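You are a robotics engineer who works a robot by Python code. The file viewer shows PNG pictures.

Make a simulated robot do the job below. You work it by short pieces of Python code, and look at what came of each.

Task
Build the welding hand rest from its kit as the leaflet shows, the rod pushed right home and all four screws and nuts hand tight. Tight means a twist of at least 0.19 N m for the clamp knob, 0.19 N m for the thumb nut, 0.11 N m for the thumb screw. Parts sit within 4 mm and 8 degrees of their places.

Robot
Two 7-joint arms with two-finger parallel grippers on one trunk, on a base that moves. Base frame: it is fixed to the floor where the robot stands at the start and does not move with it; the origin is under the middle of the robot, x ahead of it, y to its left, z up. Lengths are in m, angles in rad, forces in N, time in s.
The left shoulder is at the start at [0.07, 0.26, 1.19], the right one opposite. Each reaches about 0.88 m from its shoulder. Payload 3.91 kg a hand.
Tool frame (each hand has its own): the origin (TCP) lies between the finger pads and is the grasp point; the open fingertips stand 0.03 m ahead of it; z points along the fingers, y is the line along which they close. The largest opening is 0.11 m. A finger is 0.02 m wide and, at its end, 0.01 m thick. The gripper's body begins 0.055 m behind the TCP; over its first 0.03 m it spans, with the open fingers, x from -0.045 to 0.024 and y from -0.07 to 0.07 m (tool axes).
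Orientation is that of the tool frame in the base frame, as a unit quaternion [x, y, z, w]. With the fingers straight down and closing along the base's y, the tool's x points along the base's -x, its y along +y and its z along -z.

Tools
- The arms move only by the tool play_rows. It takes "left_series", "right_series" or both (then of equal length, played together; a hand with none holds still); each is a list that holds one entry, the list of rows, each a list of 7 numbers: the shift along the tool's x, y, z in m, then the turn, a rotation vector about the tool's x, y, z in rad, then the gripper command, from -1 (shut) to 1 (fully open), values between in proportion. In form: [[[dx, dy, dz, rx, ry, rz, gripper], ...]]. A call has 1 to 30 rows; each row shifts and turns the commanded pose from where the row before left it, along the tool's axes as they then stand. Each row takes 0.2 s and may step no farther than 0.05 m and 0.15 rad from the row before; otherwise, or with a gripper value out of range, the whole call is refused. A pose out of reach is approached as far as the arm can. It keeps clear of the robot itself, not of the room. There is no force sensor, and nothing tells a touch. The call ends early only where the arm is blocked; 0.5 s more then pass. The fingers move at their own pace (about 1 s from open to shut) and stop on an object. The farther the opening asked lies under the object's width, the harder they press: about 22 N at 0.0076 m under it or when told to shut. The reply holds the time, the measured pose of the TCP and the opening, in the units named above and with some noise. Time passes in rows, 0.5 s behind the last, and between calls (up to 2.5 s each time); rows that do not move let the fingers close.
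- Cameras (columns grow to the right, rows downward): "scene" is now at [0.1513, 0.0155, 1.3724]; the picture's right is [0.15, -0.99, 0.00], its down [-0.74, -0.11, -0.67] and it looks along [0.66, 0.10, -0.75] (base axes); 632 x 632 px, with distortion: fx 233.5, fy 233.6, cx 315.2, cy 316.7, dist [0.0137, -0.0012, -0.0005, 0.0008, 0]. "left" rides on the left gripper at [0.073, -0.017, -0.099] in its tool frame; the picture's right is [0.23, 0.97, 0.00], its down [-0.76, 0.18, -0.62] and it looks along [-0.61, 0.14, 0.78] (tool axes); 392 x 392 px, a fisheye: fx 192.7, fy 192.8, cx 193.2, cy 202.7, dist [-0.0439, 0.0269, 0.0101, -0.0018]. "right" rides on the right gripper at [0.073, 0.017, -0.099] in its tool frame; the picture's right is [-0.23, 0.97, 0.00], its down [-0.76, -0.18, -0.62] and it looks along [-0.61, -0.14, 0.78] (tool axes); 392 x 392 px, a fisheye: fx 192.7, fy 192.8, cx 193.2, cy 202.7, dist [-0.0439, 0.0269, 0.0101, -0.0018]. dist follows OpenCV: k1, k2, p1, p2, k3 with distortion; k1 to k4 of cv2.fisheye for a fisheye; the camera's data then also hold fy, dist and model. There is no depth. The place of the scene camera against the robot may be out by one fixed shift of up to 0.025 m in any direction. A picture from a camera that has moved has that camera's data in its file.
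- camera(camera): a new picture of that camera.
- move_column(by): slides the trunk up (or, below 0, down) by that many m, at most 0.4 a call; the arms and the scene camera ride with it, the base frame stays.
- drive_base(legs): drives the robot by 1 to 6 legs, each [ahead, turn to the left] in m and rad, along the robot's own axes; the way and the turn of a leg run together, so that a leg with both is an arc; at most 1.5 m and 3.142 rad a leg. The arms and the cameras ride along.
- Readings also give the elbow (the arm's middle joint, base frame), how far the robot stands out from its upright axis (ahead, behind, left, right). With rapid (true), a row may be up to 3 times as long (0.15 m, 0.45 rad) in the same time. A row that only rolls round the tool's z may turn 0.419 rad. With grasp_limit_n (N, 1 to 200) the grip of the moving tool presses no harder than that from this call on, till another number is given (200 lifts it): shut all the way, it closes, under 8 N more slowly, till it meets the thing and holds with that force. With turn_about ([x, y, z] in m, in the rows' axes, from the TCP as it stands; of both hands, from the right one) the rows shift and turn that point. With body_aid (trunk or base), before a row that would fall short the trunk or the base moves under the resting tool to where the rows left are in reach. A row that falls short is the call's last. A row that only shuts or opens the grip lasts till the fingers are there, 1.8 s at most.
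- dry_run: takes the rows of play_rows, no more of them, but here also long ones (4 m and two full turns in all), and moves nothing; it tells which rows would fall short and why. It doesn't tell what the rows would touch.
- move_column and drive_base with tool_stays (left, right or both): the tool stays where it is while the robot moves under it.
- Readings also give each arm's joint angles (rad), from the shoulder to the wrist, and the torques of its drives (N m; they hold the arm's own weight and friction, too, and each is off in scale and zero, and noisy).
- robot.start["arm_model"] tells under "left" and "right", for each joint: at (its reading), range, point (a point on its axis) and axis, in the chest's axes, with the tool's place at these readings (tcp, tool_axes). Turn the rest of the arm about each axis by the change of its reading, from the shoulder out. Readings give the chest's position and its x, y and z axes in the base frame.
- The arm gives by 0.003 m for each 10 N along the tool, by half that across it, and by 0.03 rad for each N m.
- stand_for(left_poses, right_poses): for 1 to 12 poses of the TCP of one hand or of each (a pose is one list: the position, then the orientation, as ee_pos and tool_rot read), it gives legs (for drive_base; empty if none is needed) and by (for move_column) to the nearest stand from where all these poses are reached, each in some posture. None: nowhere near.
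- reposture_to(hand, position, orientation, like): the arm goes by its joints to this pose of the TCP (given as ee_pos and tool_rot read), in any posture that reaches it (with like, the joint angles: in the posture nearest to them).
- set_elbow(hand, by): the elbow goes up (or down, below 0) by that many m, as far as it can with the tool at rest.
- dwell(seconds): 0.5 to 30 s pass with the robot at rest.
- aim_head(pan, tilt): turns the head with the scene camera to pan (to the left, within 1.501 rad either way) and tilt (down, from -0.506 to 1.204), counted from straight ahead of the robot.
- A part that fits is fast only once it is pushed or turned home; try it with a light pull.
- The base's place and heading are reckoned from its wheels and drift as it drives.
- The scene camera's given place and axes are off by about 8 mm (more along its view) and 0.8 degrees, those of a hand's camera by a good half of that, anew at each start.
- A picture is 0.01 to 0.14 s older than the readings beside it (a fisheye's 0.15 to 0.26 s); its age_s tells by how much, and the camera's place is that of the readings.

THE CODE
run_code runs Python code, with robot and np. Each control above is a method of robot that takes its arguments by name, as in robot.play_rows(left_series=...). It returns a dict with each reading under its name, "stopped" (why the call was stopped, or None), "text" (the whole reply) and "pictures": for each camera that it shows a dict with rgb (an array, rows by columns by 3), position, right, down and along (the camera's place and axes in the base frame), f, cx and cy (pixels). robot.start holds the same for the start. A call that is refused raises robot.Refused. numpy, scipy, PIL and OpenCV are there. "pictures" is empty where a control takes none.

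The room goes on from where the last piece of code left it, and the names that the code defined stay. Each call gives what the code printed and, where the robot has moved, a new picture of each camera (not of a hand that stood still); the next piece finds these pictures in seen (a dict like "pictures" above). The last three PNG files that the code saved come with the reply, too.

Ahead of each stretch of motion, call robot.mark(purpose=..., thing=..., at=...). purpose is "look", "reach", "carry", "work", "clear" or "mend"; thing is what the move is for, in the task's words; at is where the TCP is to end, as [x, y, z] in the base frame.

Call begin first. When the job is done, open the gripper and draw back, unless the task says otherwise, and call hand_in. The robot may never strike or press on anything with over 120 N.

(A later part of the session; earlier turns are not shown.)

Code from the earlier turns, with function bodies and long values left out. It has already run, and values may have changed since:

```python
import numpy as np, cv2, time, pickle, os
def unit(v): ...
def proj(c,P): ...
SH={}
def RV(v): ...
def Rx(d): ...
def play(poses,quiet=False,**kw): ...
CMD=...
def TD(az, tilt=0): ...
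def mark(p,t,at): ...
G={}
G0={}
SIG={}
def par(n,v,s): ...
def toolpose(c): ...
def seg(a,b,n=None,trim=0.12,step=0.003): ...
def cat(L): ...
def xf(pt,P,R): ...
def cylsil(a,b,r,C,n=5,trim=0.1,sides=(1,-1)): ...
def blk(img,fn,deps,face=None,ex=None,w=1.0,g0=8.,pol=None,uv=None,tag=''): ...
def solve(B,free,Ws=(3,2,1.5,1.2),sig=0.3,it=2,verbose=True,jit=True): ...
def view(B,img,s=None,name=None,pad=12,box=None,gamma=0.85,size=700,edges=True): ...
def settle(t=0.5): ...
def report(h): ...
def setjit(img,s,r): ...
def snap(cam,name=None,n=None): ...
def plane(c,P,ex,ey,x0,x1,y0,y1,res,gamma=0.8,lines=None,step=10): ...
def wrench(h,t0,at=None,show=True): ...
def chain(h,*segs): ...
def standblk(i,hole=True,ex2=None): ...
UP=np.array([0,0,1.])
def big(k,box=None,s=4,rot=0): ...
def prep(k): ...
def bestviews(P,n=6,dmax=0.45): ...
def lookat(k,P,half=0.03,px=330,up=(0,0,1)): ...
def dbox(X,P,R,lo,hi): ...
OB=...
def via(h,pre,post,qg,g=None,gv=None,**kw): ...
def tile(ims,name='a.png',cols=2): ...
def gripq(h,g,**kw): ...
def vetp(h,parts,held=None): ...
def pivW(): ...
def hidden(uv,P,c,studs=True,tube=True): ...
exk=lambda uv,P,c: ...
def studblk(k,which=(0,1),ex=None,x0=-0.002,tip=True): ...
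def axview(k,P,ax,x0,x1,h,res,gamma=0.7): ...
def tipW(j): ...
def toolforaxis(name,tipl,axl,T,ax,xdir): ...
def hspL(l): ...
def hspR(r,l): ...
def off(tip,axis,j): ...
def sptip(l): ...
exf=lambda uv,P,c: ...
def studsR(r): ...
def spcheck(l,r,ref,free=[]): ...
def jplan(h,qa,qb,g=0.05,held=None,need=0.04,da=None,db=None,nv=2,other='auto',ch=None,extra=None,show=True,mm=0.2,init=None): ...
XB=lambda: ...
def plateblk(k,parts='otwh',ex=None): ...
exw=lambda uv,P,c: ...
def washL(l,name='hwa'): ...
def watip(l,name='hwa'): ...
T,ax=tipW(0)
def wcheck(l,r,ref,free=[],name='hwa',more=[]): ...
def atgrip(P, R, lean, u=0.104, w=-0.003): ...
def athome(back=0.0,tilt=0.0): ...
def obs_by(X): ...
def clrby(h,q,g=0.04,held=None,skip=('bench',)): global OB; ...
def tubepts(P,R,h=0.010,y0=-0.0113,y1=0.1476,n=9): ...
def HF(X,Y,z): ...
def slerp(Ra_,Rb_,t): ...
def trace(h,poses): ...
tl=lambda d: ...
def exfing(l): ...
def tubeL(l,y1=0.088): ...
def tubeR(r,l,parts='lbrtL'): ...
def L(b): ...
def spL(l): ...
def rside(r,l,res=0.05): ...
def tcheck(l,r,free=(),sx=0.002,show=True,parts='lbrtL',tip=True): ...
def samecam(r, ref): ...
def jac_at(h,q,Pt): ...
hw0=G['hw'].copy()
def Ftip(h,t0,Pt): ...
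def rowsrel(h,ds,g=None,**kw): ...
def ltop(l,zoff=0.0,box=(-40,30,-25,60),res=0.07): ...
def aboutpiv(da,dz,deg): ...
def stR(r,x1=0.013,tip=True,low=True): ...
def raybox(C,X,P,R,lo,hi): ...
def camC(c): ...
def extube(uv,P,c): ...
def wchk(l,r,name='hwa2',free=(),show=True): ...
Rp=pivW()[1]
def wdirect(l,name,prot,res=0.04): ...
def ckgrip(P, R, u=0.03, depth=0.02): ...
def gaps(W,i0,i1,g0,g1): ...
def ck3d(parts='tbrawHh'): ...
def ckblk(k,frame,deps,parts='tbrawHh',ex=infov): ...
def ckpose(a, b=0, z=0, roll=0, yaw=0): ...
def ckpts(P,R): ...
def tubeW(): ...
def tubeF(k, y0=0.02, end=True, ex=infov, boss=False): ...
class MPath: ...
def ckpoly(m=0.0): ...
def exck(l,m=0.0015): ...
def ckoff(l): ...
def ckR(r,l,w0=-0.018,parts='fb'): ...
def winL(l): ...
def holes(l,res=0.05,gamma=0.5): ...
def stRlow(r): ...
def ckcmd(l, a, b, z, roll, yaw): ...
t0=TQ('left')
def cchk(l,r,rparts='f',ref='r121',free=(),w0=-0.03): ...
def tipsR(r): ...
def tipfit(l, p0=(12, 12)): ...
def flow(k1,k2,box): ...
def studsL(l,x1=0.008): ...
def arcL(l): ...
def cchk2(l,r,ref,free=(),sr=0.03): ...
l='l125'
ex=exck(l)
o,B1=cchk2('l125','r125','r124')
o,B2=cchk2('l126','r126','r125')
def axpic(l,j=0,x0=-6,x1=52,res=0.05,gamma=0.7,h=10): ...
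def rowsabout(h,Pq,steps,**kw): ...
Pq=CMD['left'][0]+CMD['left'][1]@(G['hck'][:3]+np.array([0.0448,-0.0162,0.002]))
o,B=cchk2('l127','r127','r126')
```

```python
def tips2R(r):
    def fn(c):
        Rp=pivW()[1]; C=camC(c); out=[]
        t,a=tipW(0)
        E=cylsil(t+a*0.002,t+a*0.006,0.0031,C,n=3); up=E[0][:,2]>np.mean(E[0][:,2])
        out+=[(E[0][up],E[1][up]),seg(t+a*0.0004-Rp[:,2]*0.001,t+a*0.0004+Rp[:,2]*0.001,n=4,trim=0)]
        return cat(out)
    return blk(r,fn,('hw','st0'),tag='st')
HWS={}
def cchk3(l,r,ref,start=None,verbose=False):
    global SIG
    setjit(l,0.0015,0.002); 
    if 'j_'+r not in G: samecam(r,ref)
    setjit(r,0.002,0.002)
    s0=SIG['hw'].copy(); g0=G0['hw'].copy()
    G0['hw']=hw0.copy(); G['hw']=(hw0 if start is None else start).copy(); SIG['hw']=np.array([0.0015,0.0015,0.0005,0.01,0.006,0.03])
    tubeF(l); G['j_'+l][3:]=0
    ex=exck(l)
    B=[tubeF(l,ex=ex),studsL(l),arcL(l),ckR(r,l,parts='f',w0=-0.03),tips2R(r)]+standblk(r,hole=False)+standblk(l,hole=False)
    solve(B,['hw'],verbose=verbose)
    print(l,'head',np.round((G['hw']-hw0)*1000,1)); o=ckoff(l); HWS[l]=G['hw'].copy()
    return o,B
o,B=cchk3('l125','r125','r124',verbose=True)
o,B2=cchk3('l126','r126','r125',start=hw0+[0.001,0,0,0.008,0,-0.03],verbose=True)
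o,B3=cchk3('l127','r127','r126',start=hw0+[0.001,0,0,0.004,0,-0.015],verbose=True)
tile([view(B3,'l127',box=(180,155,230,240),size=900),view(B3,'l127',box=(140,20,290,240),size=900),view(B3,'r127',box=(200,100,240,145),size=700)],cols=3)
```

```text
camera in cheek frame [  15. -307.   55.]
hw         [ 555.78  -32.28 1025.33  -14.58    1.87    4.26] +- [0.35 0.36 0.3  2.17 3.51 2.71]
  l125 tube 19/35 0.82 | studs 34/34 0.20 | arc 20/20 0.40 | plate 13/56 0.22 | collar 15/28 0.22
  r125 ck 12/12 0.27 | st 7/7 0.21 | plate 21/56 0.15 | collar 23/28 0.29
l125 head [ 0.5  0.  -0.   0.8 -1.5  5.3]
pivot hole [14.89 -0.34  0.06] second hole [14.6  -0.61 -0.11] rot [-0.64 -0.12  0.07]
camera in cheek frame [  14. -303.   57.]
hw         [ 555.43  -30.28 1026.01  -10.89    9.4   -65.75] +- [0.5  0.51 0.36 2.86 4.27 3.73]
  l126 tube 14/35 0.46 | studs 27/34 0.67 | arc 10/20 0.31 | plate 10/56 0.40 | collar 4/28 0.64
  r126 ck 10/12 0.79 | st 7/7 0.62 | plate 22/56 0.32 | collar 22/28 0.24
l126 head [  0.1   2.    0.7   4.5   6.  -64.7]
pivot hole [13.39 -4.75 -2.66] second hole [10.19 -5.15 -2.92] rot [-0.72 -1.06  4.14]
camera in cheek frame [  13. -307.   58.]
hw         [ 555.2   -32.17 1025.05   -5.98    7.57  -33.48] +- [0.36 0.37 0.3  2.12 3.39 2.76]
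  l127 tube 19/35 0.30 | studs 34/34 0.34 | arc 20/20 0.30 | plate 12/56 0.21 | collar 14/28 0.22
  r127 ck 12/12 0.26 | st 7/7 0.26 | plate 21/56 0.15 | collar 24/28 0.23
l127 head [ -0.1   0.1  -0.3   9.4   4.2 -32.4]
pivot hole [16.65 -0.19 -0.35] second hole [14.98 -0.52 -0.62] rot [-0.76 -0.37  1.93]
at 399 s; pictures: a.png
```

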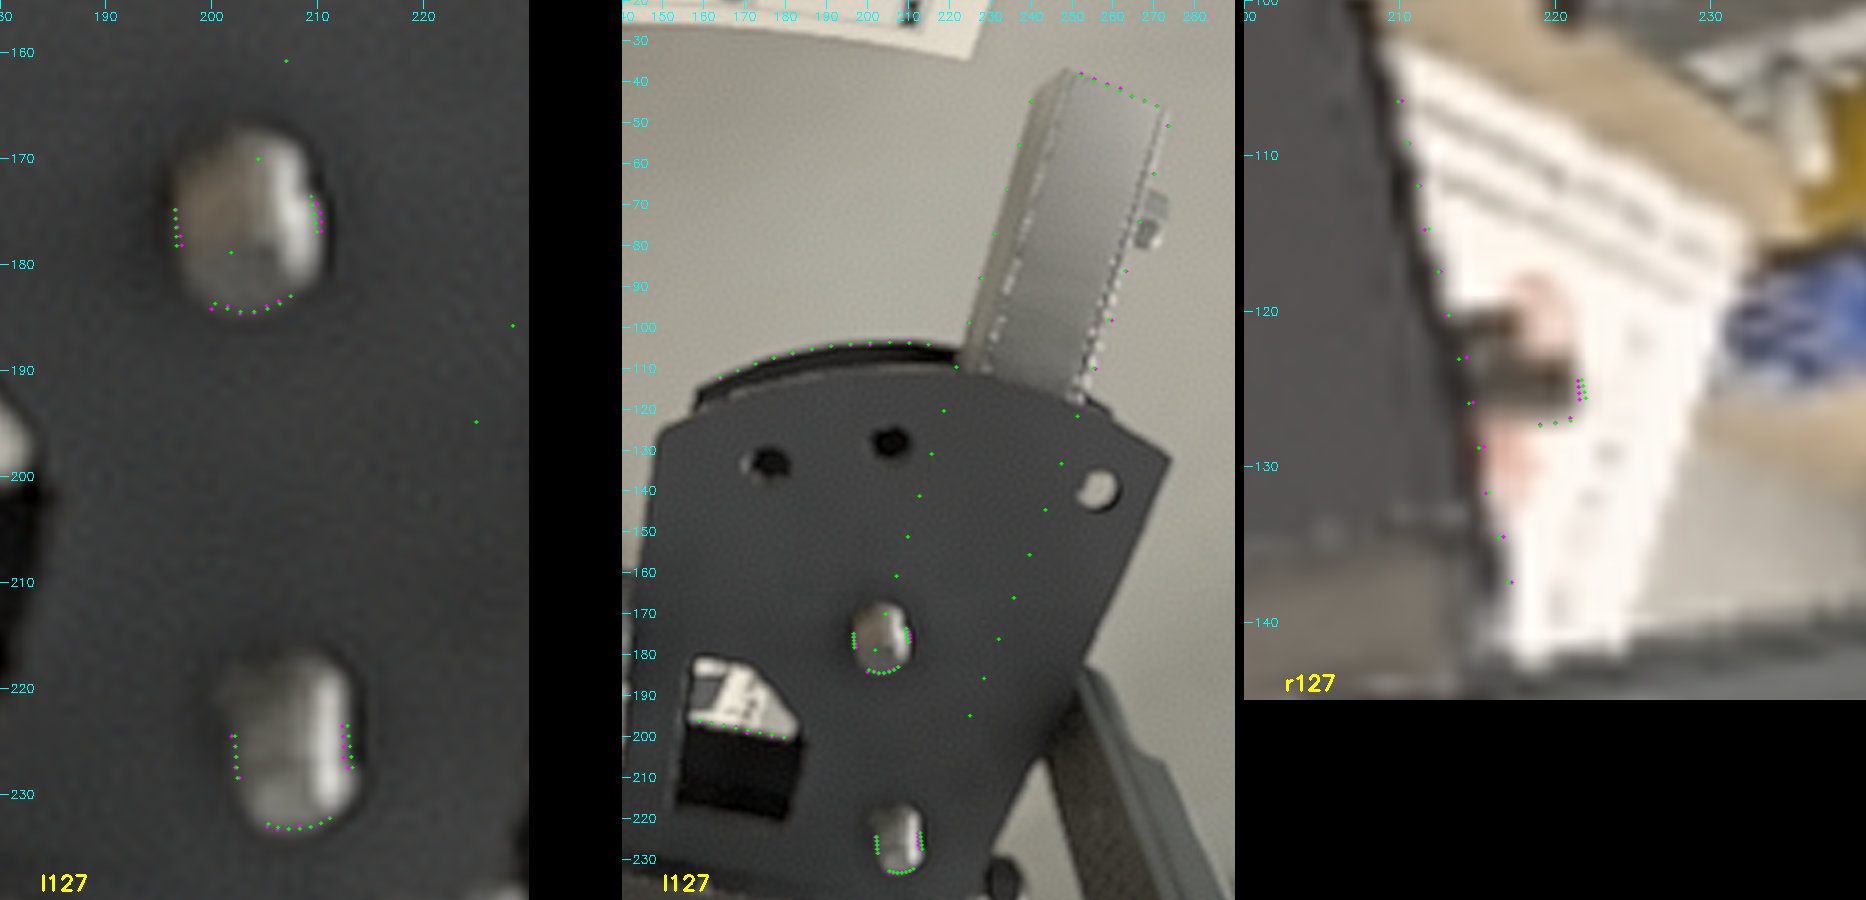

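```python
Pq=CMD['left'][0]+CMD['left'][1]@(G['hck'][:3]+np.array([0,0,0.0035]))
mark('carry','front cheek',CMD['left'][0]+Rp@[-0.0018,0.0006,0.0])
rowsabout('left',Pq,[(-1.5,-0.3,0.1,0,0,1.5),(-2.2,-0.9,0.15,0,0,3.2),(-1.2,-1.0,0.15,0,0,4),(0,-1.0,0.15,0,0,4),(0.2,-0.6,0.15,0,0,4),(0.3,-0.2,0.15,0,0,4),(0.4,0.2,0.15,0,0,4),(0.5,0.6,0.15,0,0,4)])
settle(); report('left')
wrench('left',t0,at=tipW(0)[0]+Rp[:,0]*0.017)
snap('left','l128');snap('right','r128')
o,B3=cchk3('l128','r128','r127',start=HWS['l127'],verbose=True)
tile([view(B3,'l128',box=(180,155,230,240),size=900),view(B3,'l128',box=(140,20,290,240),size=900),view(B3,'r128',box=(200,100,240,145),size=700)],cols=3)
```

```text
left P [0.525  0.0405 1.0713] err mm [-0.5  0.3  0.7] (read [-0.  -0.5  1.2] ) rot err deg [ 0.15  0.09 -0.58] gap 0.0844 
   q [-0.16  0.18 -0.68  2.02  1.1  -0.13 -1.72] tq [ 8.69  1.2   3.78  9.75 -0.37  1.41 -0.01]
   push N [ 6.4 -0.6  1.5] Nm [-0.01  0.01  0.04] dtq [3.09 0.04 1.51 0.41 0.11 0.22 0.05]
camera in cheek frame [  -8. -308.   57.]
hw         [ 555.72  -32.79 1025.09   -8.7     8.96   -7.41] +- [0.37 0.36 0.31 2.17 3.55 2.82]
  l128 tube 15/35 0.32 | studs 34/34 0.27 | arc 20/20 0.27 | plate 12/56 0.24 | collar 14/28 0.26
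  r128 ck 12/12 0.26 | st 7/7 0.32 | plate 21/56 0.20 | collar 24/28 0.22
l128 head [ 0.4 -0.5 -0.3  6.7  5.6 -6.3]
pivot hole [17.77  0.49  0.01] second hole [14.43  0.25  0.2 ] rot [-0.17 -0.25  4.02]
at 401 s; pictures: scene, left, a.png
```

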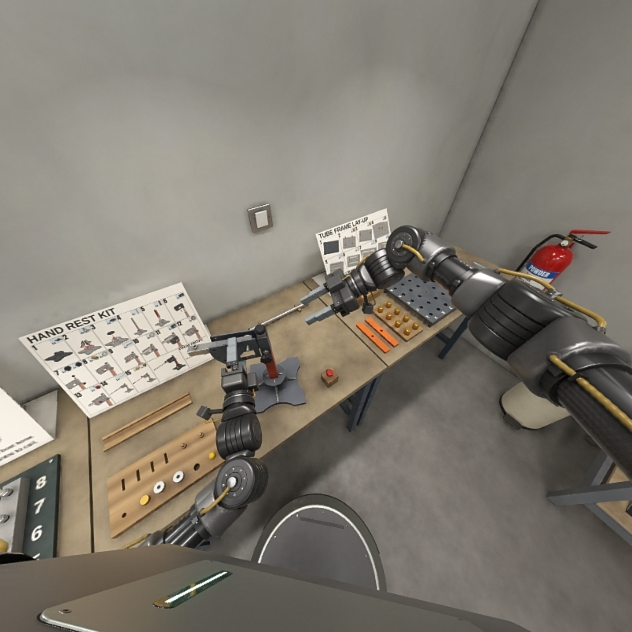

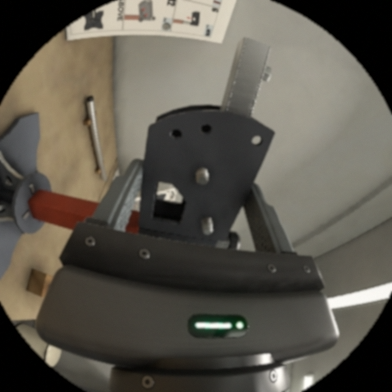

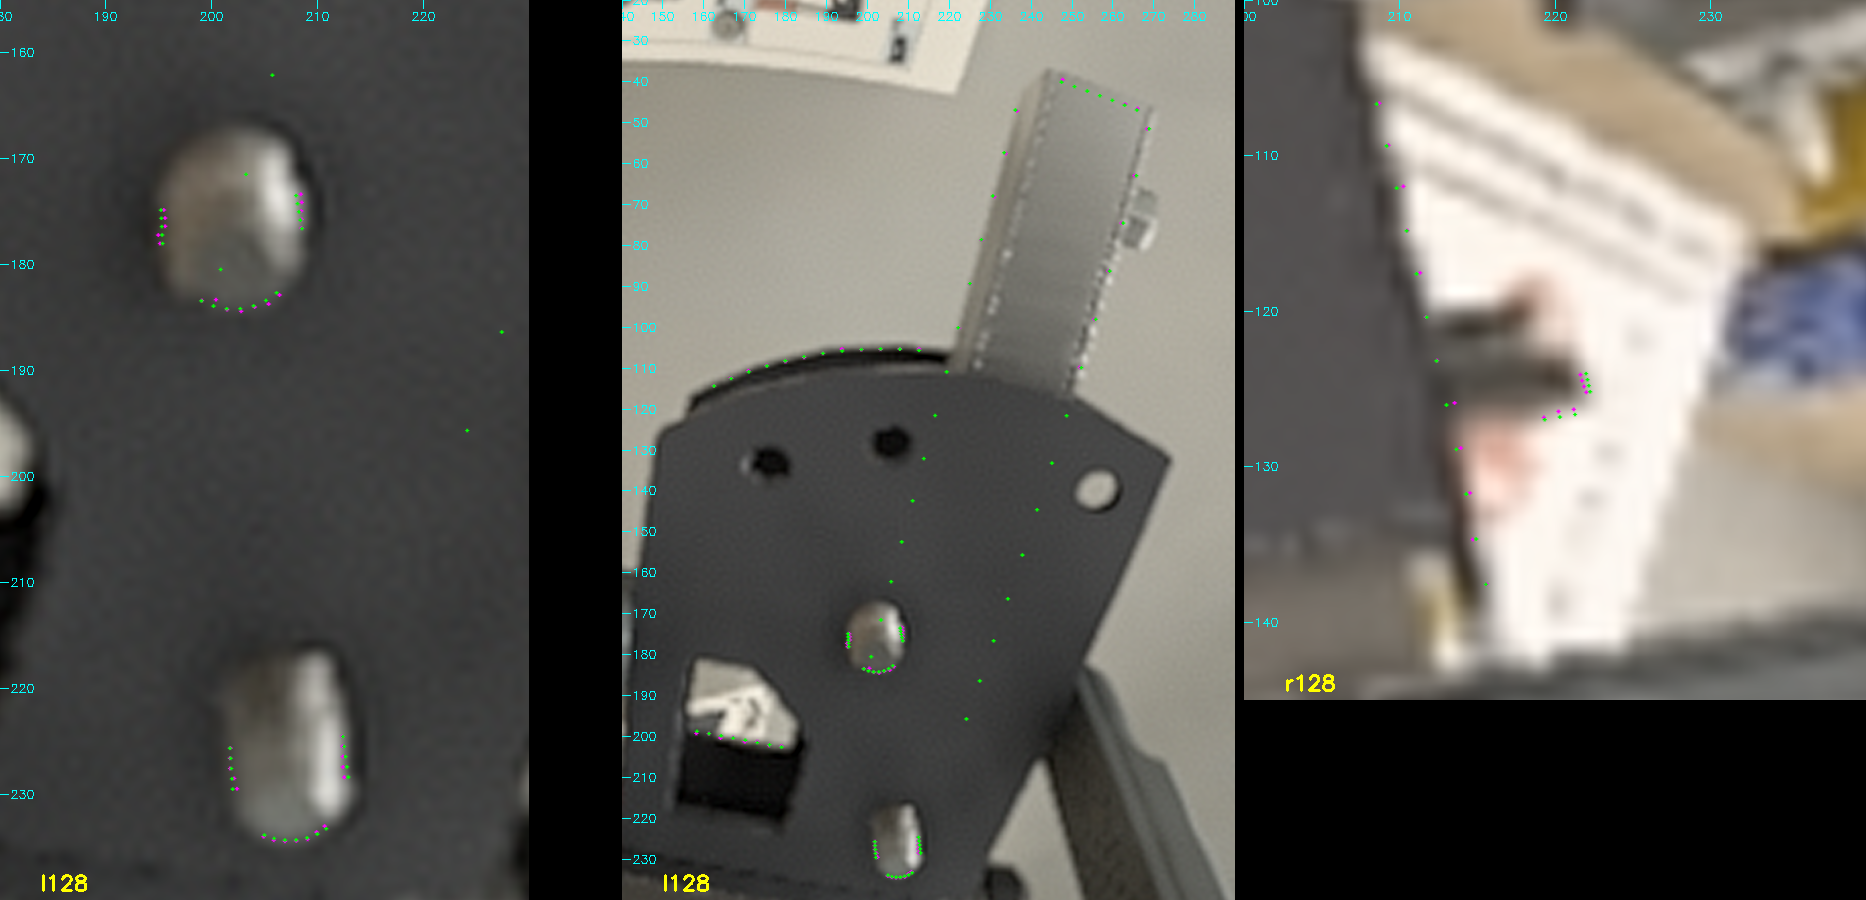

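```python
Pq=CMD['left'][0]+CMD['left'][1]@(G['hck'][:3]+np.array([0,0,0.0035]))
mark('carry','front cheek',CMD['left'][0]+Rp@[0.002,0.0,0.0])
rowsabout('left',Pq,[(-0.3,0,0,-0.1,0,-0.9),(-0.4,0,0,-0.2,0,-1.8),(-0.3,0,0,-0.3,0,-2.6),(-0.2,0,0,-0.6,0,-3.2),(0,0,0,-0.9,0,-3.6),(0,0,0,-0.4,0,-3.7),(0,0,0,0.1,0,-3.8),(0,0,0,-0.35,0,-3.8)])
settle(); report('left')
wrench('left',t0,at=tipW(0)[0]+Rp[:,0]*0.017)
snap('left','l129');snap('right','r129')
o,B3=cchk3('l129','r129','r128',start=HWS['l127'],verbose=True)
tile([view(B3,'l129',box=(180,155,230,240),size=900),view(B3,'l129',box=(140,20,290,240),size=900),view(B3,'r129',box=(200,100,240,145),size=700)],cols=3)
```

```text
left P [0.5274 0.0417 1.0702] err mm [-0.1  0.2 -0.2] (read [ 1.4 -1.3  0.3] ) rot err deg [-0.02 -0.43 -0.14] gap 0.0844 
   q [-0.17  0.24 -0.68  2.02  1.06 -0.14 -1.66] tq [ 6.23  1.89  3.08  8.98 -0.36  1.   -0.08]
   push N [ 3.4 -0.3 -0.7] Nm [ 0.   -0.   -0.03] dtq [ 0.63  0.73  0.81 -0.36  0.12 -0.19 -0.02]
camera in cheek frame [  10. -309.   56.]
hw         [ 555.28  -32.44 1025.     -7.65    4.78  -17.46] +- [0.35 0.37 0.3  2.2  3.53 2.7 ]
  l129 tube 18/35 0.68 | studs 34/34 0.32 | arc 20/20 0.24 | plate 13/56 0.27 | collar 14/28 0.25
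  r129 ck 12/12 0.39 | st 7/7 0.42 | plate 21/56 0.16 | collar 24/28 0.25
l129 head [  0.   -0.1  -0.3   7.7   1.4 -16.4]
pivot hole [18.81 -0.16 -0.05] second hole [17.75 -0.46 -0.26] rot [-0.69 -0.49  1.18]
at 404 s; pictures: scene, left, a.png
```

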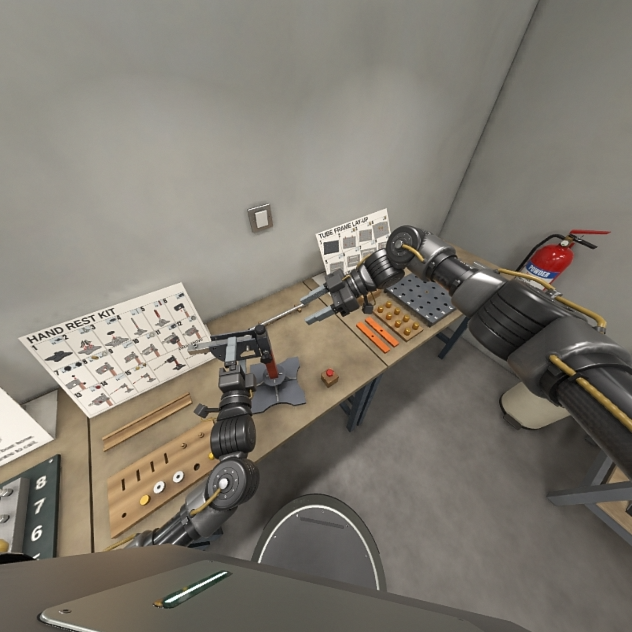

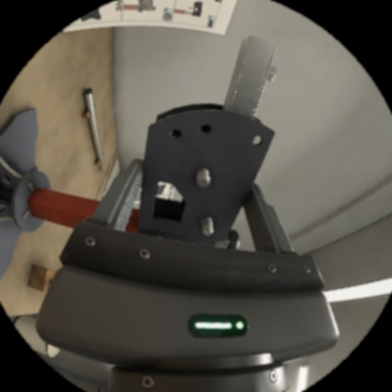

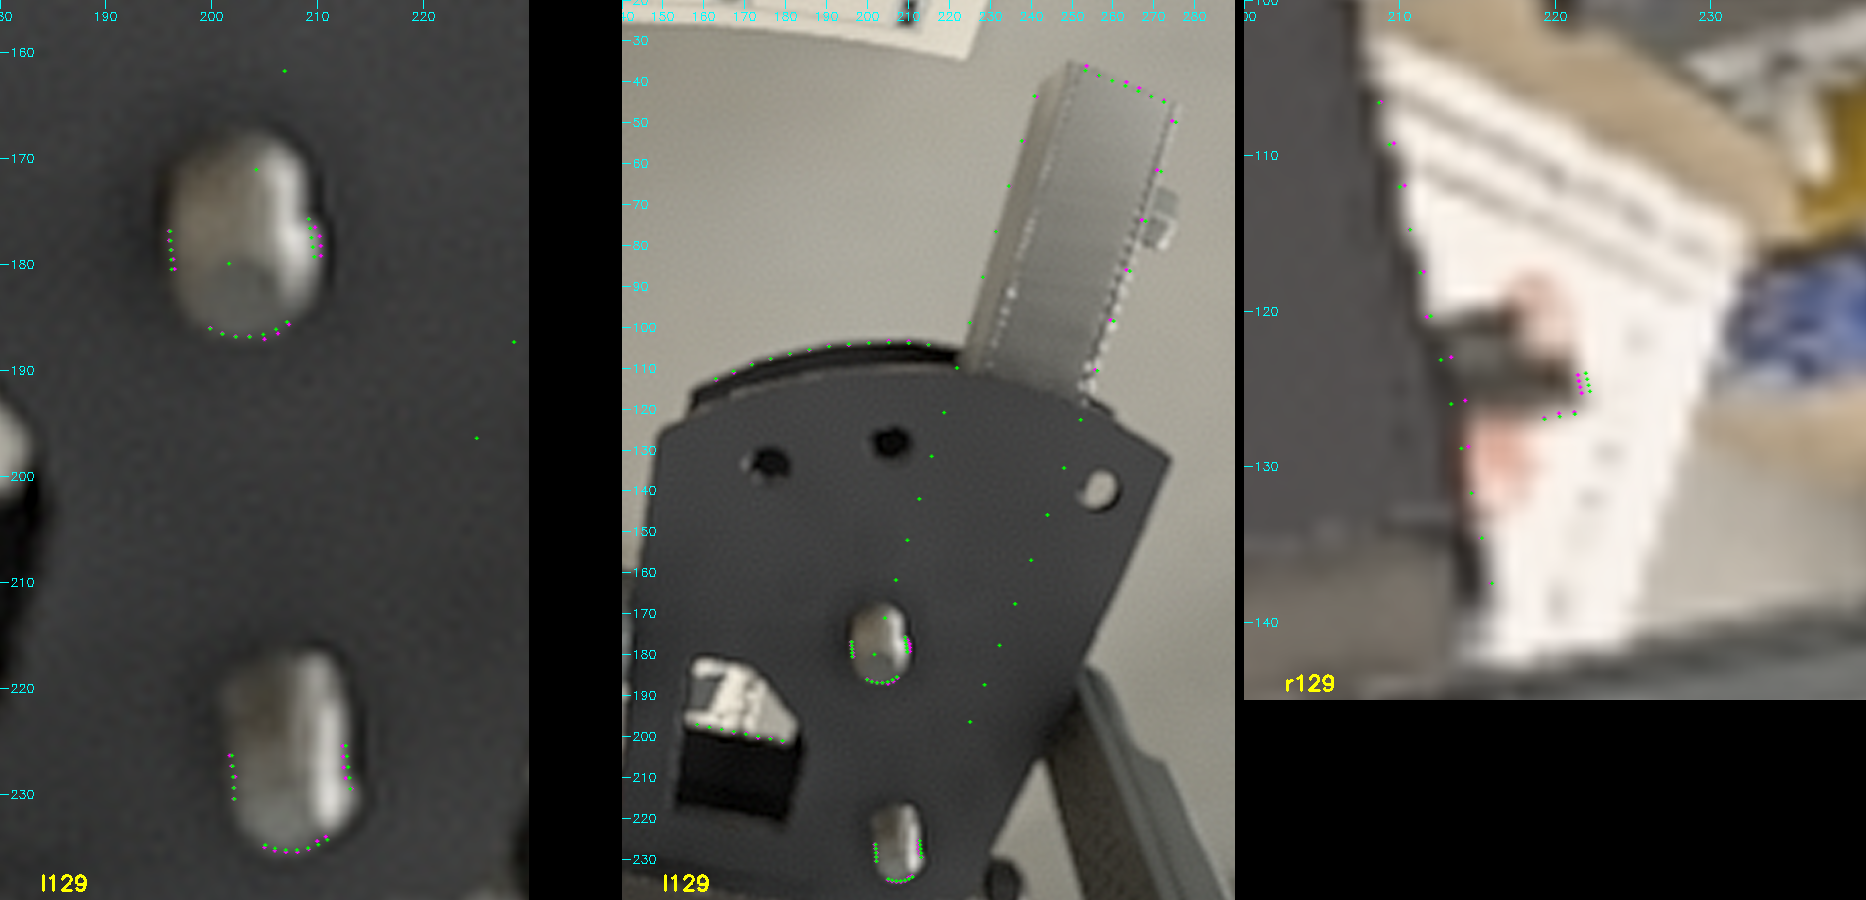

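```python
Pq=CMD['left'][0]+CMD['left'][1]@(G['hck'][:3]+np.array([0,0,0.0035]))
mark('carry','front cheek',CMD['left'][0]+Rp@[0.002,0.0,0.0])
rowsabout('left',Pq,[(0.4,0,0,0,0,-0.6),(0.9,0,0,0,0,-1.2),(1.4,0,0,0,0,-1.5)])
settle(); report('left')
wrench('left',t0,at=tipW(0)[0]+Rp[:,0]*0.017)
snap('left','l130');snap('right','r130')
o,B3=cchk3('l130','r130','r129',start=HWS['l129'],verbose=True)
tile([view(B3,'l130',box=(180,155,230,240),size=900),view(B3,'l130',box=(140,20,290,240),size=900),view(B3,'r130',box=(200,100,240,145),size=700)],cols=3)
```

```text
left P [0.5285 0.0414 1.071 ] err mm [-1.3 -0.4  0.6] (read [ 0.3 -0.3  0.4] ) rot err deg [-0.03 -0.28  0.19] gap 0.0844 
   q [-0.17  0.26 -0.68  2.03  1.04 -0.16 -1.65] tq [ 7.16  1.65  3.54  8.71 -0.47  0.96 -0.02]
   push N [ 6.3 -1.5 -0.7] Nm [-0.07 -0.01 -0.03] dtq [ 1.56  0.49  1.27 -0.63  0.01 -0.23  0.04]
camera in cheek frame [  15. -309.   56.]
hw         [ 556.71  -33.07 1025.19  -14.28   -0.54   22.19] +- [0.36 0.37 0.31 2.26 3.92 3.02]
  l130 tube 18/35 0.63 | studs 30/34 0.53 | arc 20/20 0.55 | plate 13/56 0.21 | collar 14/28 0.10
  r130 ck 12/12 0.33 | st 7/7 0.66 | plate 21/56 0.23 | collar 22/28 0.18
l130 head [ 1.4 -0.8 -0.1  1.1 -3.9 23.3]
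pivot hole [19.23  1.34  0.94] second hole [20.71  1.13  1.03] rot [-0.31  0.   -2.25]
at 405 s; pictures: scene, a.png
```

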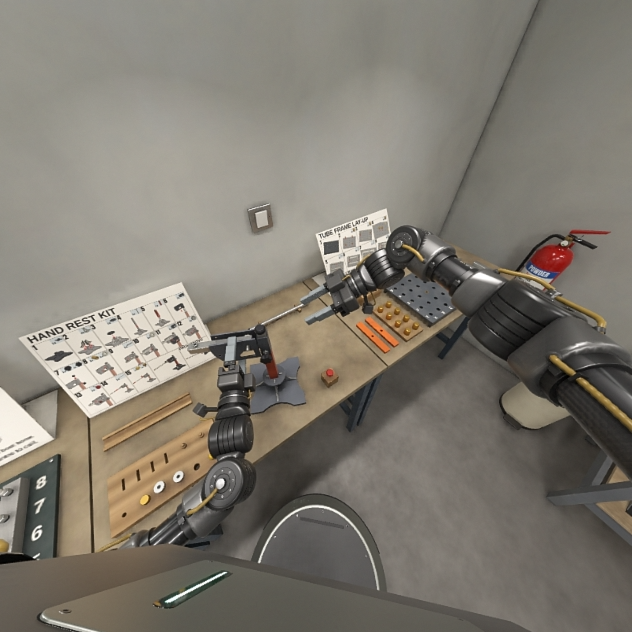

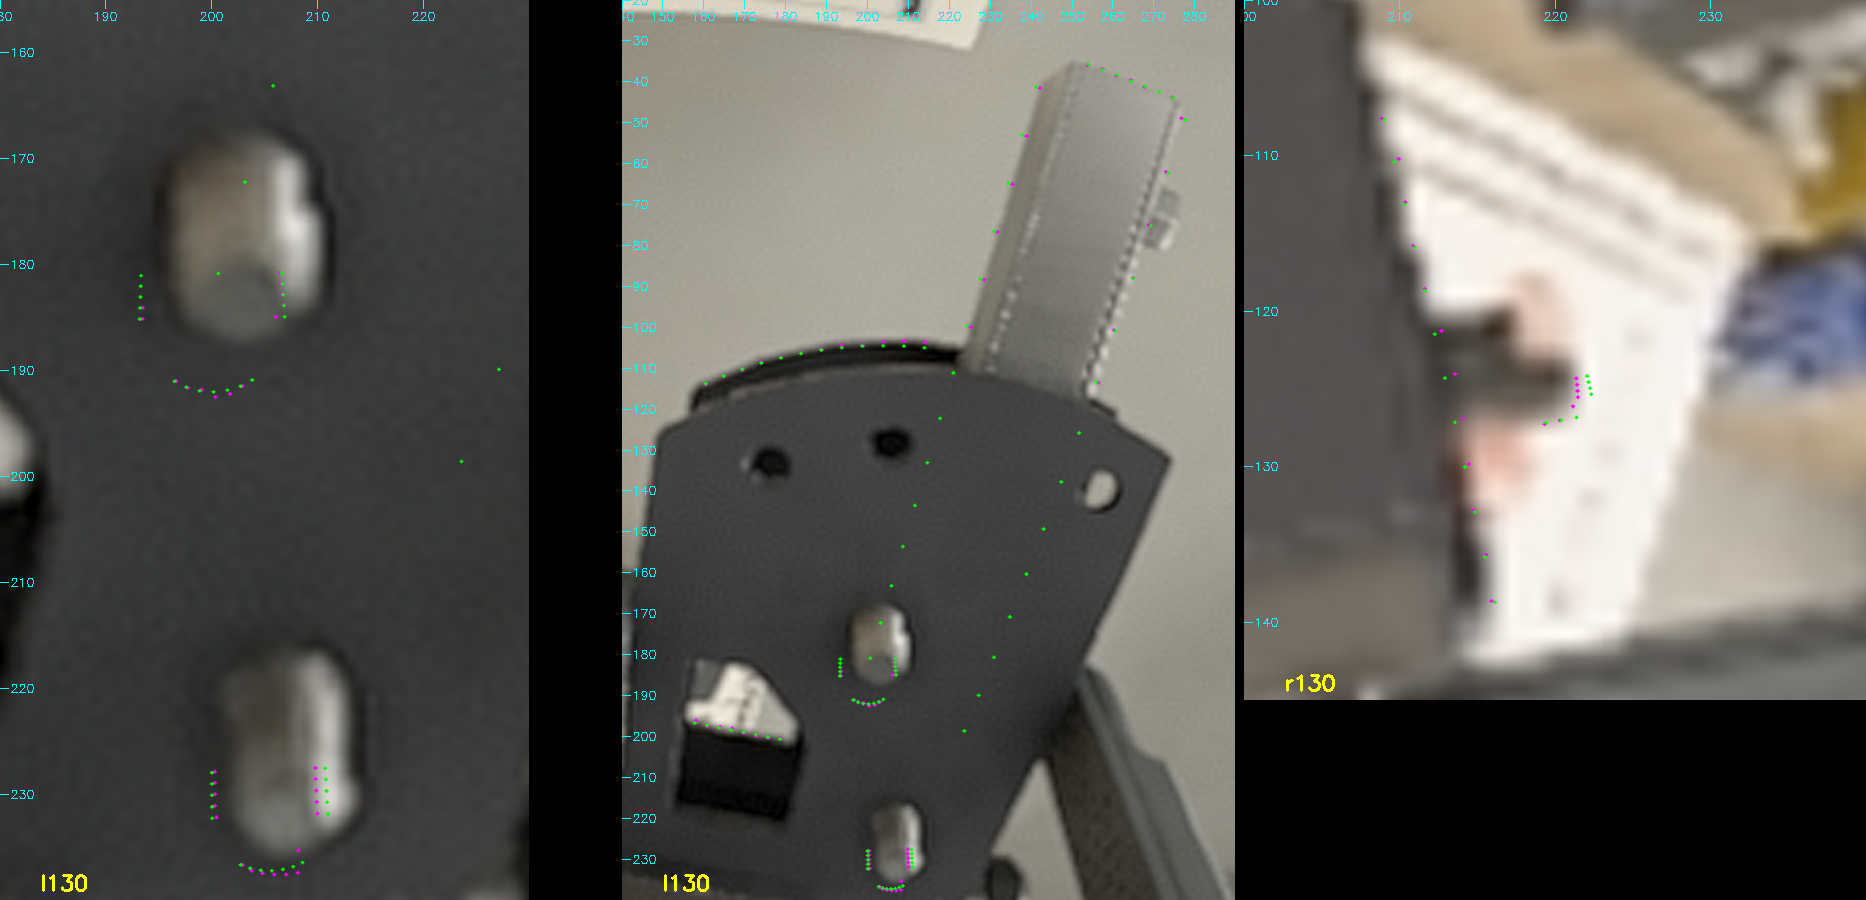

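```python
o,B3=cchk3('l130','r130','r129',start=HWS['l127']+[0.0005,0,0,0,0,0])
mark('clear','front cheek',CMD['left'][0]-Rp[:,0]*0.05)
rowsrel('left',[(-1.0,0,0)])
gripq('left',0.098)
snap('left','l131');snap('right','r131')
print(G['nutA'],G['nutB'],G['nutR'])
bv=bestviews(G['nutB'],n=30,dmax=0.36); print([(b[1],round(b[0],2)) for b in bv])
ks=[b[1] for b in bv]
tile([lookat(k,(G['nutB']+G['nutA'])/2-UP*0.007,0.045,320) for k in ks[:23]]+[big('l131',(130,90,290,250),2)],cols=6)
```

```text
camera in cheek frame [  18. -308.   54.]
l130 head [ -0.    0.1  -0.1   9.4   1.8 -32. ]
pivot hole [18.46 -0.08 -0.24] second hole [17.56 -0.39 -0.51] rot [-0.76 -0.43  0.96]
[0.352  0.3079 0.8551] [0.3607 0.2626 0.8548] [0.0125]
[('l86', np.float64(0.13)), ('l60', np.float64(0.14)), ('l85', np.float64(0.16)), ('l59', np.float64(0.17)), ('l106', np.float64(0.22)), ('l19', np.float64(0.22)), ('l6', np.float64(0.23)), ('l66', np.float64(0.23)), ('l24', np.float64(0.24)), ('l5', np.float64(0.28))]
at 406 s; pictures: scene, left, a.png
```

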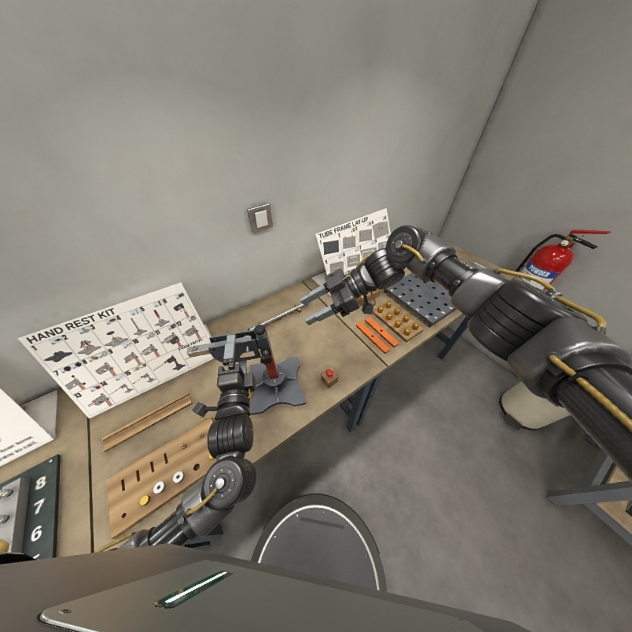

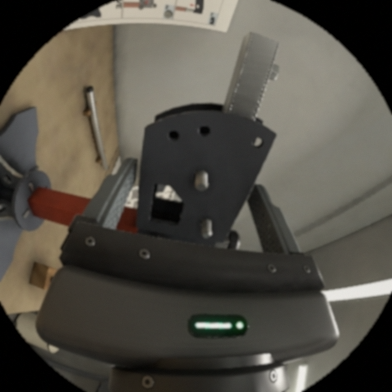

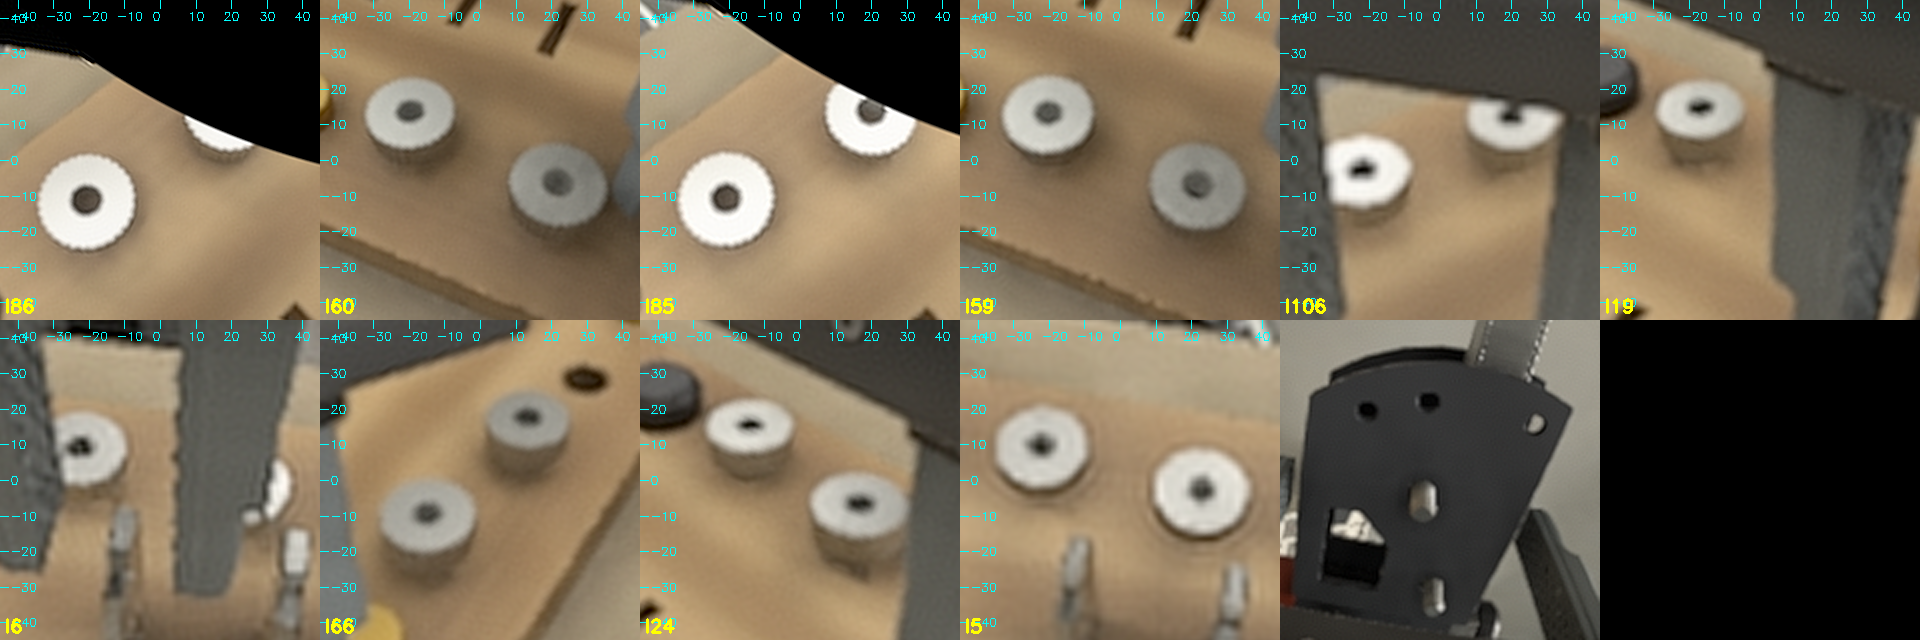

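```python
def sidepic(k,Ptop,res=0.07,gamma=0.7):
    prep(k); C=camC(SH[k]); v=Ptop-C; h=unit(np.cross(v,UP)); el=np.degrees(np.arcsin(-v[2]/np.linalg.norm(v)))
    print(k,'elevation',round(el),'dist',round(np.linalg.norm(v),3))
    return plane(SH[k],Ptop,h,UP,-20,20,-38,16,res,gamma=gamma,step=4)
low=[]
for k,c in SH.items():
    if k[0] in 'lr':
        C=c['position']; v=G['nutB']-C; d=np.linalg.norm(v); 
        if d<0.6 and v@c['along']>0:
            uv=proj(c,G['nutB'][None])[0]
            if np.linalg.norm(uv-[193,203])<190 and uv[1]<235 and 5<uv[0]<387 and uv[1]>5: low.append((round(np.degrees(np.arcsin(-v[2]/d))),round(d,2),k))
print(sorted(low)[:40])
tile([sidepic('l24',G['nutB']),sidepic('l24',G['nutA']),sidepic('l19',G['nutA']),sidepic('l66',G['nutA']),sidepic('l106',G['nutB']),sidepic('l60',G['nutA'])],cols=3)
```

```text
[(11, np.float64(0.45), 'r47'), (35, np.float64(0.21), 'l67'), (39, np.float64(0.22), 'l19'), (42, np.float64(0.21), 'l14'), (42, np.float64(0.23), 'l66'), (45, np.float64(0.2), 'l7'), (45, np.float64(0.22), 'l106'), (52, np.float64(0.23), 'l6'), (53, np.float64(0.48), 'l103'), (53, np.float64(0.48), 'l104'), (53, np.float64(0.48), 'l105'), (54, np.float64(0.5), 'r0'), (55, np.float64(0.47), 'l100'), (55, np.float64(0.47), 'l101'), (55, np.float64(0.47), 'l102'), (56, np.float64(0.46), 'l99'), (57, np.float64(0.46), 'l97'), (57, np.float64(0.46), 'l98'), (58, np.float64(0.14), 'l60'), (59, np.float64(0.28), 'l5'), (64, np.float64(0.17), 'l59'), (68, np.float64(0.4), 'l0'), (74, np.float64(0.13), 'l86'), (76, np.float64(0.16), 'l85')]
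l24 elevation 36 dist 0.245
l24 elevation 41 dist 0.217
l19 elevation 44 dist 0.202
l66 elevation 49 dist 0.208
l106 elevation 45 dist 0.22
l60 elevation 51 dist 0.155
at 406 s; pictures: a.png
```

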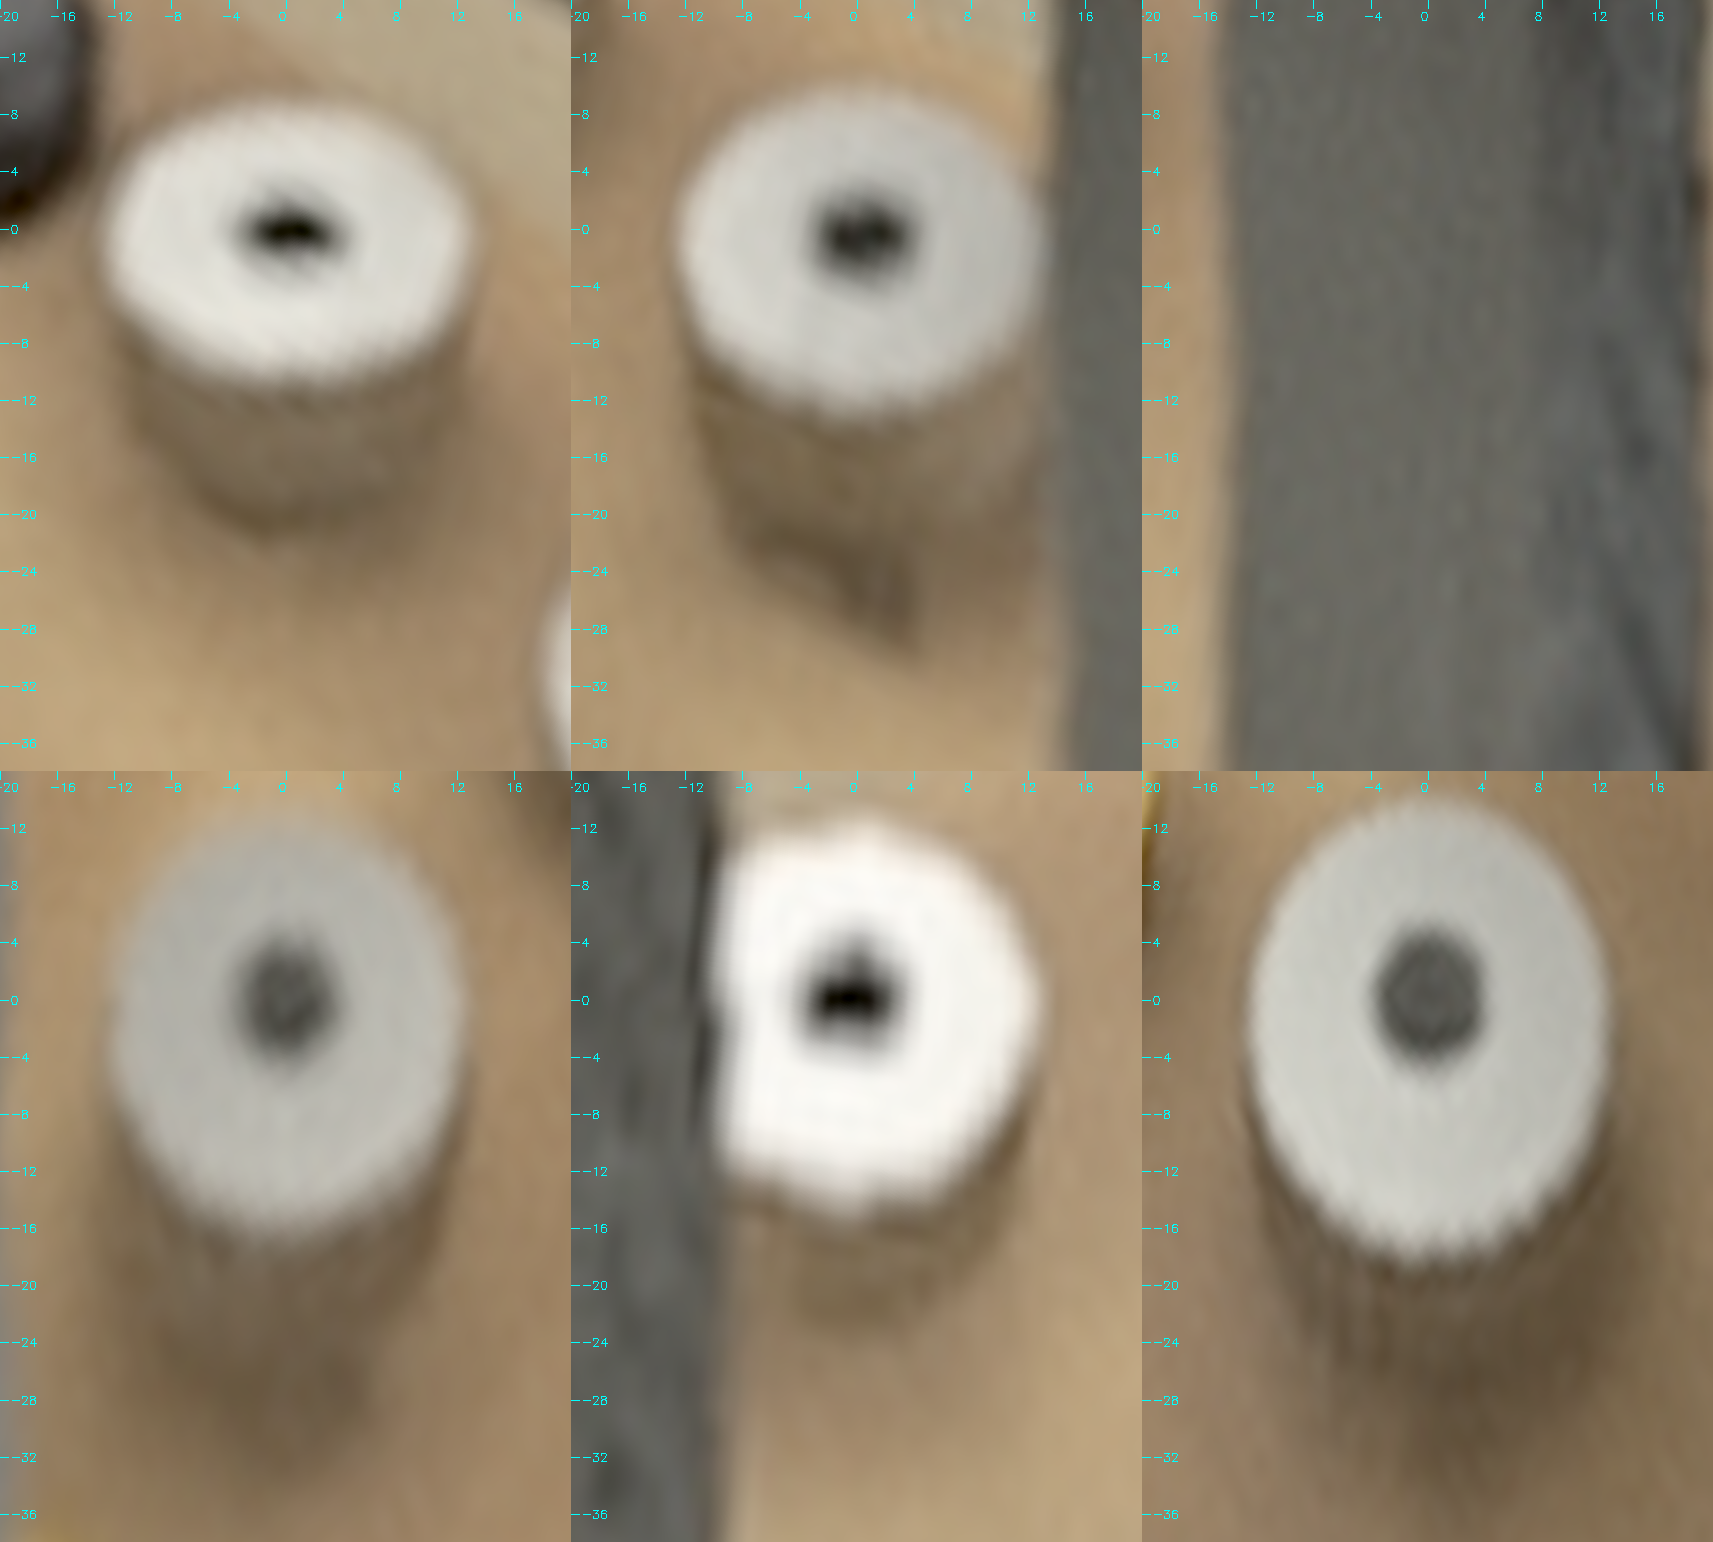

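```python
G['hw']=hw0.copy(); G0['hw']=hw0.copy()
Pp,Rp=pivW()
par('ckw',np.r_[tipW(0)[0]+Rp@[0.0153,0,-0.0003],0,0,0],np.array([0.0015,0.0015,0.001,0.012,0.008,0.02]))
RCK=Rp@Rx(-0.5)
def ckW(): return G['ckw'][:3].copy(),RCK@RV(G['ckw'][3:])
def stT(j):
    P,R=ckW(); H=G['cH']; return P+R@np.array([-0.0153,H[0]*j,H[1]*j+0.0002]),R[:,0]
setjit('l131',0.0015,0.002); samecam('r131','r130'); setjit('r131',0.002,0.002)
def ckRw(r,w0=-0.03):
    A=lambda *v: np.array(v,float)
    def fn(c):
        o=G['cO']; return xf(seg(A(0.0004,o[0],w0),A(0.0004,o[0],o[1]),n=12,trim=0.05),*ckW())
    return blk(r,fn,('ckw',),tag='ck')
def tipRw(r,j=0):
    def fn(c):
        R=ckW()[1]; C=camC(c); t,a=stT(j)
        E=cylsil(t+a*0.002,t+a*0.008,0.0031,C,n=4); up=(E[0][:,2]>np.mean(E[0][:,2]))^(j==1)
        out=[(E[0][up],E[1][up])]
        if j==0: out.append(seg(t+a*0.0004-R[:,2]*0.001,t+a*0.0004+R[:,2]*0.001,n=4,trim=0))
        return cat(out)
    return blk(r,fn,('ckw',),tag='st')
B=[ckblk('l131',ckW,('ckw',),'tbwh'),ckRw('r131'),tipRw('r131')]+standblk('r131',hole=False)+standblk('l131',hole=False)
solve(B,['ckw']); print(G['ckw']-G0['ckw'], stT(0), stT(1))
ckw0=G['ckw'].copy(); G0['ckw']=ckw0.copy()
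OB['cheek']=lambda X: dbox(X,*ckW(),np.array([0,-0.024,-0.060]),np.array([0.004,0.093,0.025]))
for k in ('l59','l60'): print(np.round(toolpose(SH[k])[1][:,0],2),np.round(SH[k]['ST']['left_joint angles'],2))
Rn=TD(162); Pn=G['nutB']+UP*0.0197; hov=Pn+UP*0.03
Pc,Rc_,_=CMD['left']
pre=[(Pc-Rp[:,0]*0.04,Rc_,0.098,0.02)]
post=[(Pn+UP*0.07,Rn,0.035,0.03),(hov,Rn,0.035)]
W=via('left',pre,post,np.array([0.4,1.05,-1.1,2.1,-1.1,-0.8,2.5]),g=0.07,need=0.04,init=[(0.43,0.12,1.03),(0.40,0.21,0.97)])
W=gaps(W,2,12,0.098,0.035)
parts=chain('left',(W[:1],dict(v=0.03,w=0.135)),(W[1:],dict(v=0.04,w=0.135)))
vetp('left',parts)
tile([view(B,'l131',box=(120,90,300,250),size=800),view(B,'r131',box=(200,100,240,145),size=600)])
```

```text
ckw        [ 542.03    7.32 1086.38    7.77   -5.12  -30.46] +- [0.31 0.45 0.34 2.4  4.45 4.37]
  l131 ck 61/70 0.64 | plate 12/56 0.22 | collar 13/28 0.27
  r131 ck 12/12 0.26 | st 8/8 0.09 | plate 21/56 0.15 | collar 24/28 0.25
[-0.0008 -0.0018 -0.0006  0.0078 -0.0051 -0.0305] (array([0.5269, 0.0094, 1.0865]), array([ 0.9911, -0.1331,  0.0023])) (array([0.5328, 0.0535, 1.0696]), array([ 0.9911, -0.1331,  0.0023]))
[-0.94  0.34 -0.  ] [ 0.32  1.07 -1.1   2.14 -1.19 -0.78  2.45]
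[-0.94  0.35  0.  ] [ 0.3   1.04 -1.14  2.04 -1.06 -0.79  2.3 ]
   [-0.26  0.24 -0.72  2.1   1.07 -0.09 -1.7 ] m 0.39 clr 0.026 [0.489 0.046 1.071] [ 0.99 -0.14 -0.  ]
   [-0.33  0.47 -0.89  2.18  1.17 -0.07 -1.29] m 0.30 clr 0.055 [0.446 0.081 1.06 ] [ 0.97 -0.26 -0.04]
   [-0.41  0.7  -1.    2.26  1.18 -0.09 -0.85] m 0.26 clr 0.096 [0.415 0.12  1.047] [ 0.91 -0.39 -0.14]
   [-0.48  0.95 -0.98  2.3   1.03 -0.2  -0.35] m 0.21 clr 0.087 [0.403 0.153 1.029] [ 0.79 -0.52 -0.32]
   [-0.54  1.19 -0.84  2.32  0.7  -0.39  0.21] m 0.20 clr 0.096 [0.402 0.182 1.004] [ 0.59 -0.57 -0.58]
   [-0.52  1.36 -0.7   2.31  0.25 -0.59  0.8 ] m 0.20 clr 0.087 [0.402 0.219 0.98 ] [ 0.39 -0.44 -0.81]
   [-0.38  1.4  -0.67  2.3  -0.24 -0.71  1.38] m 0.21 clr 0.069 [0.392 0.251 0.963] [ 0.24 -0.27 -0.93]
   [-0.14  1.34 -0.75  2.3  -0.74 -0.74  1.94] m 0.22 clr 0.055 [0.37  0.263 0.949] [ 0.1  -0.14 -0.99]
   [ 0.16  1.21 -0.9   2.29 -1.24 -0.74  2.49] m 0.23 clr 0.055 [0.361 0.263 0.945] [-0. -0. -1.]
25 rows dry ok | end [ 0.04  1.15 -0.84  2.15 -1.11 -0.78  2.3 ] min margin 0.20 clr [0.02 0.03 0.04 0.05 0.06 0.07 0.08 0.1  0.09 0.09 0.09 0.09 0.09 0.1  0.1  0.09 0.09 0.08 0.07 0.06 0.06 0.05 0.05 0.03 0.01]
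at 406 s; pictures: scene, a.png
```

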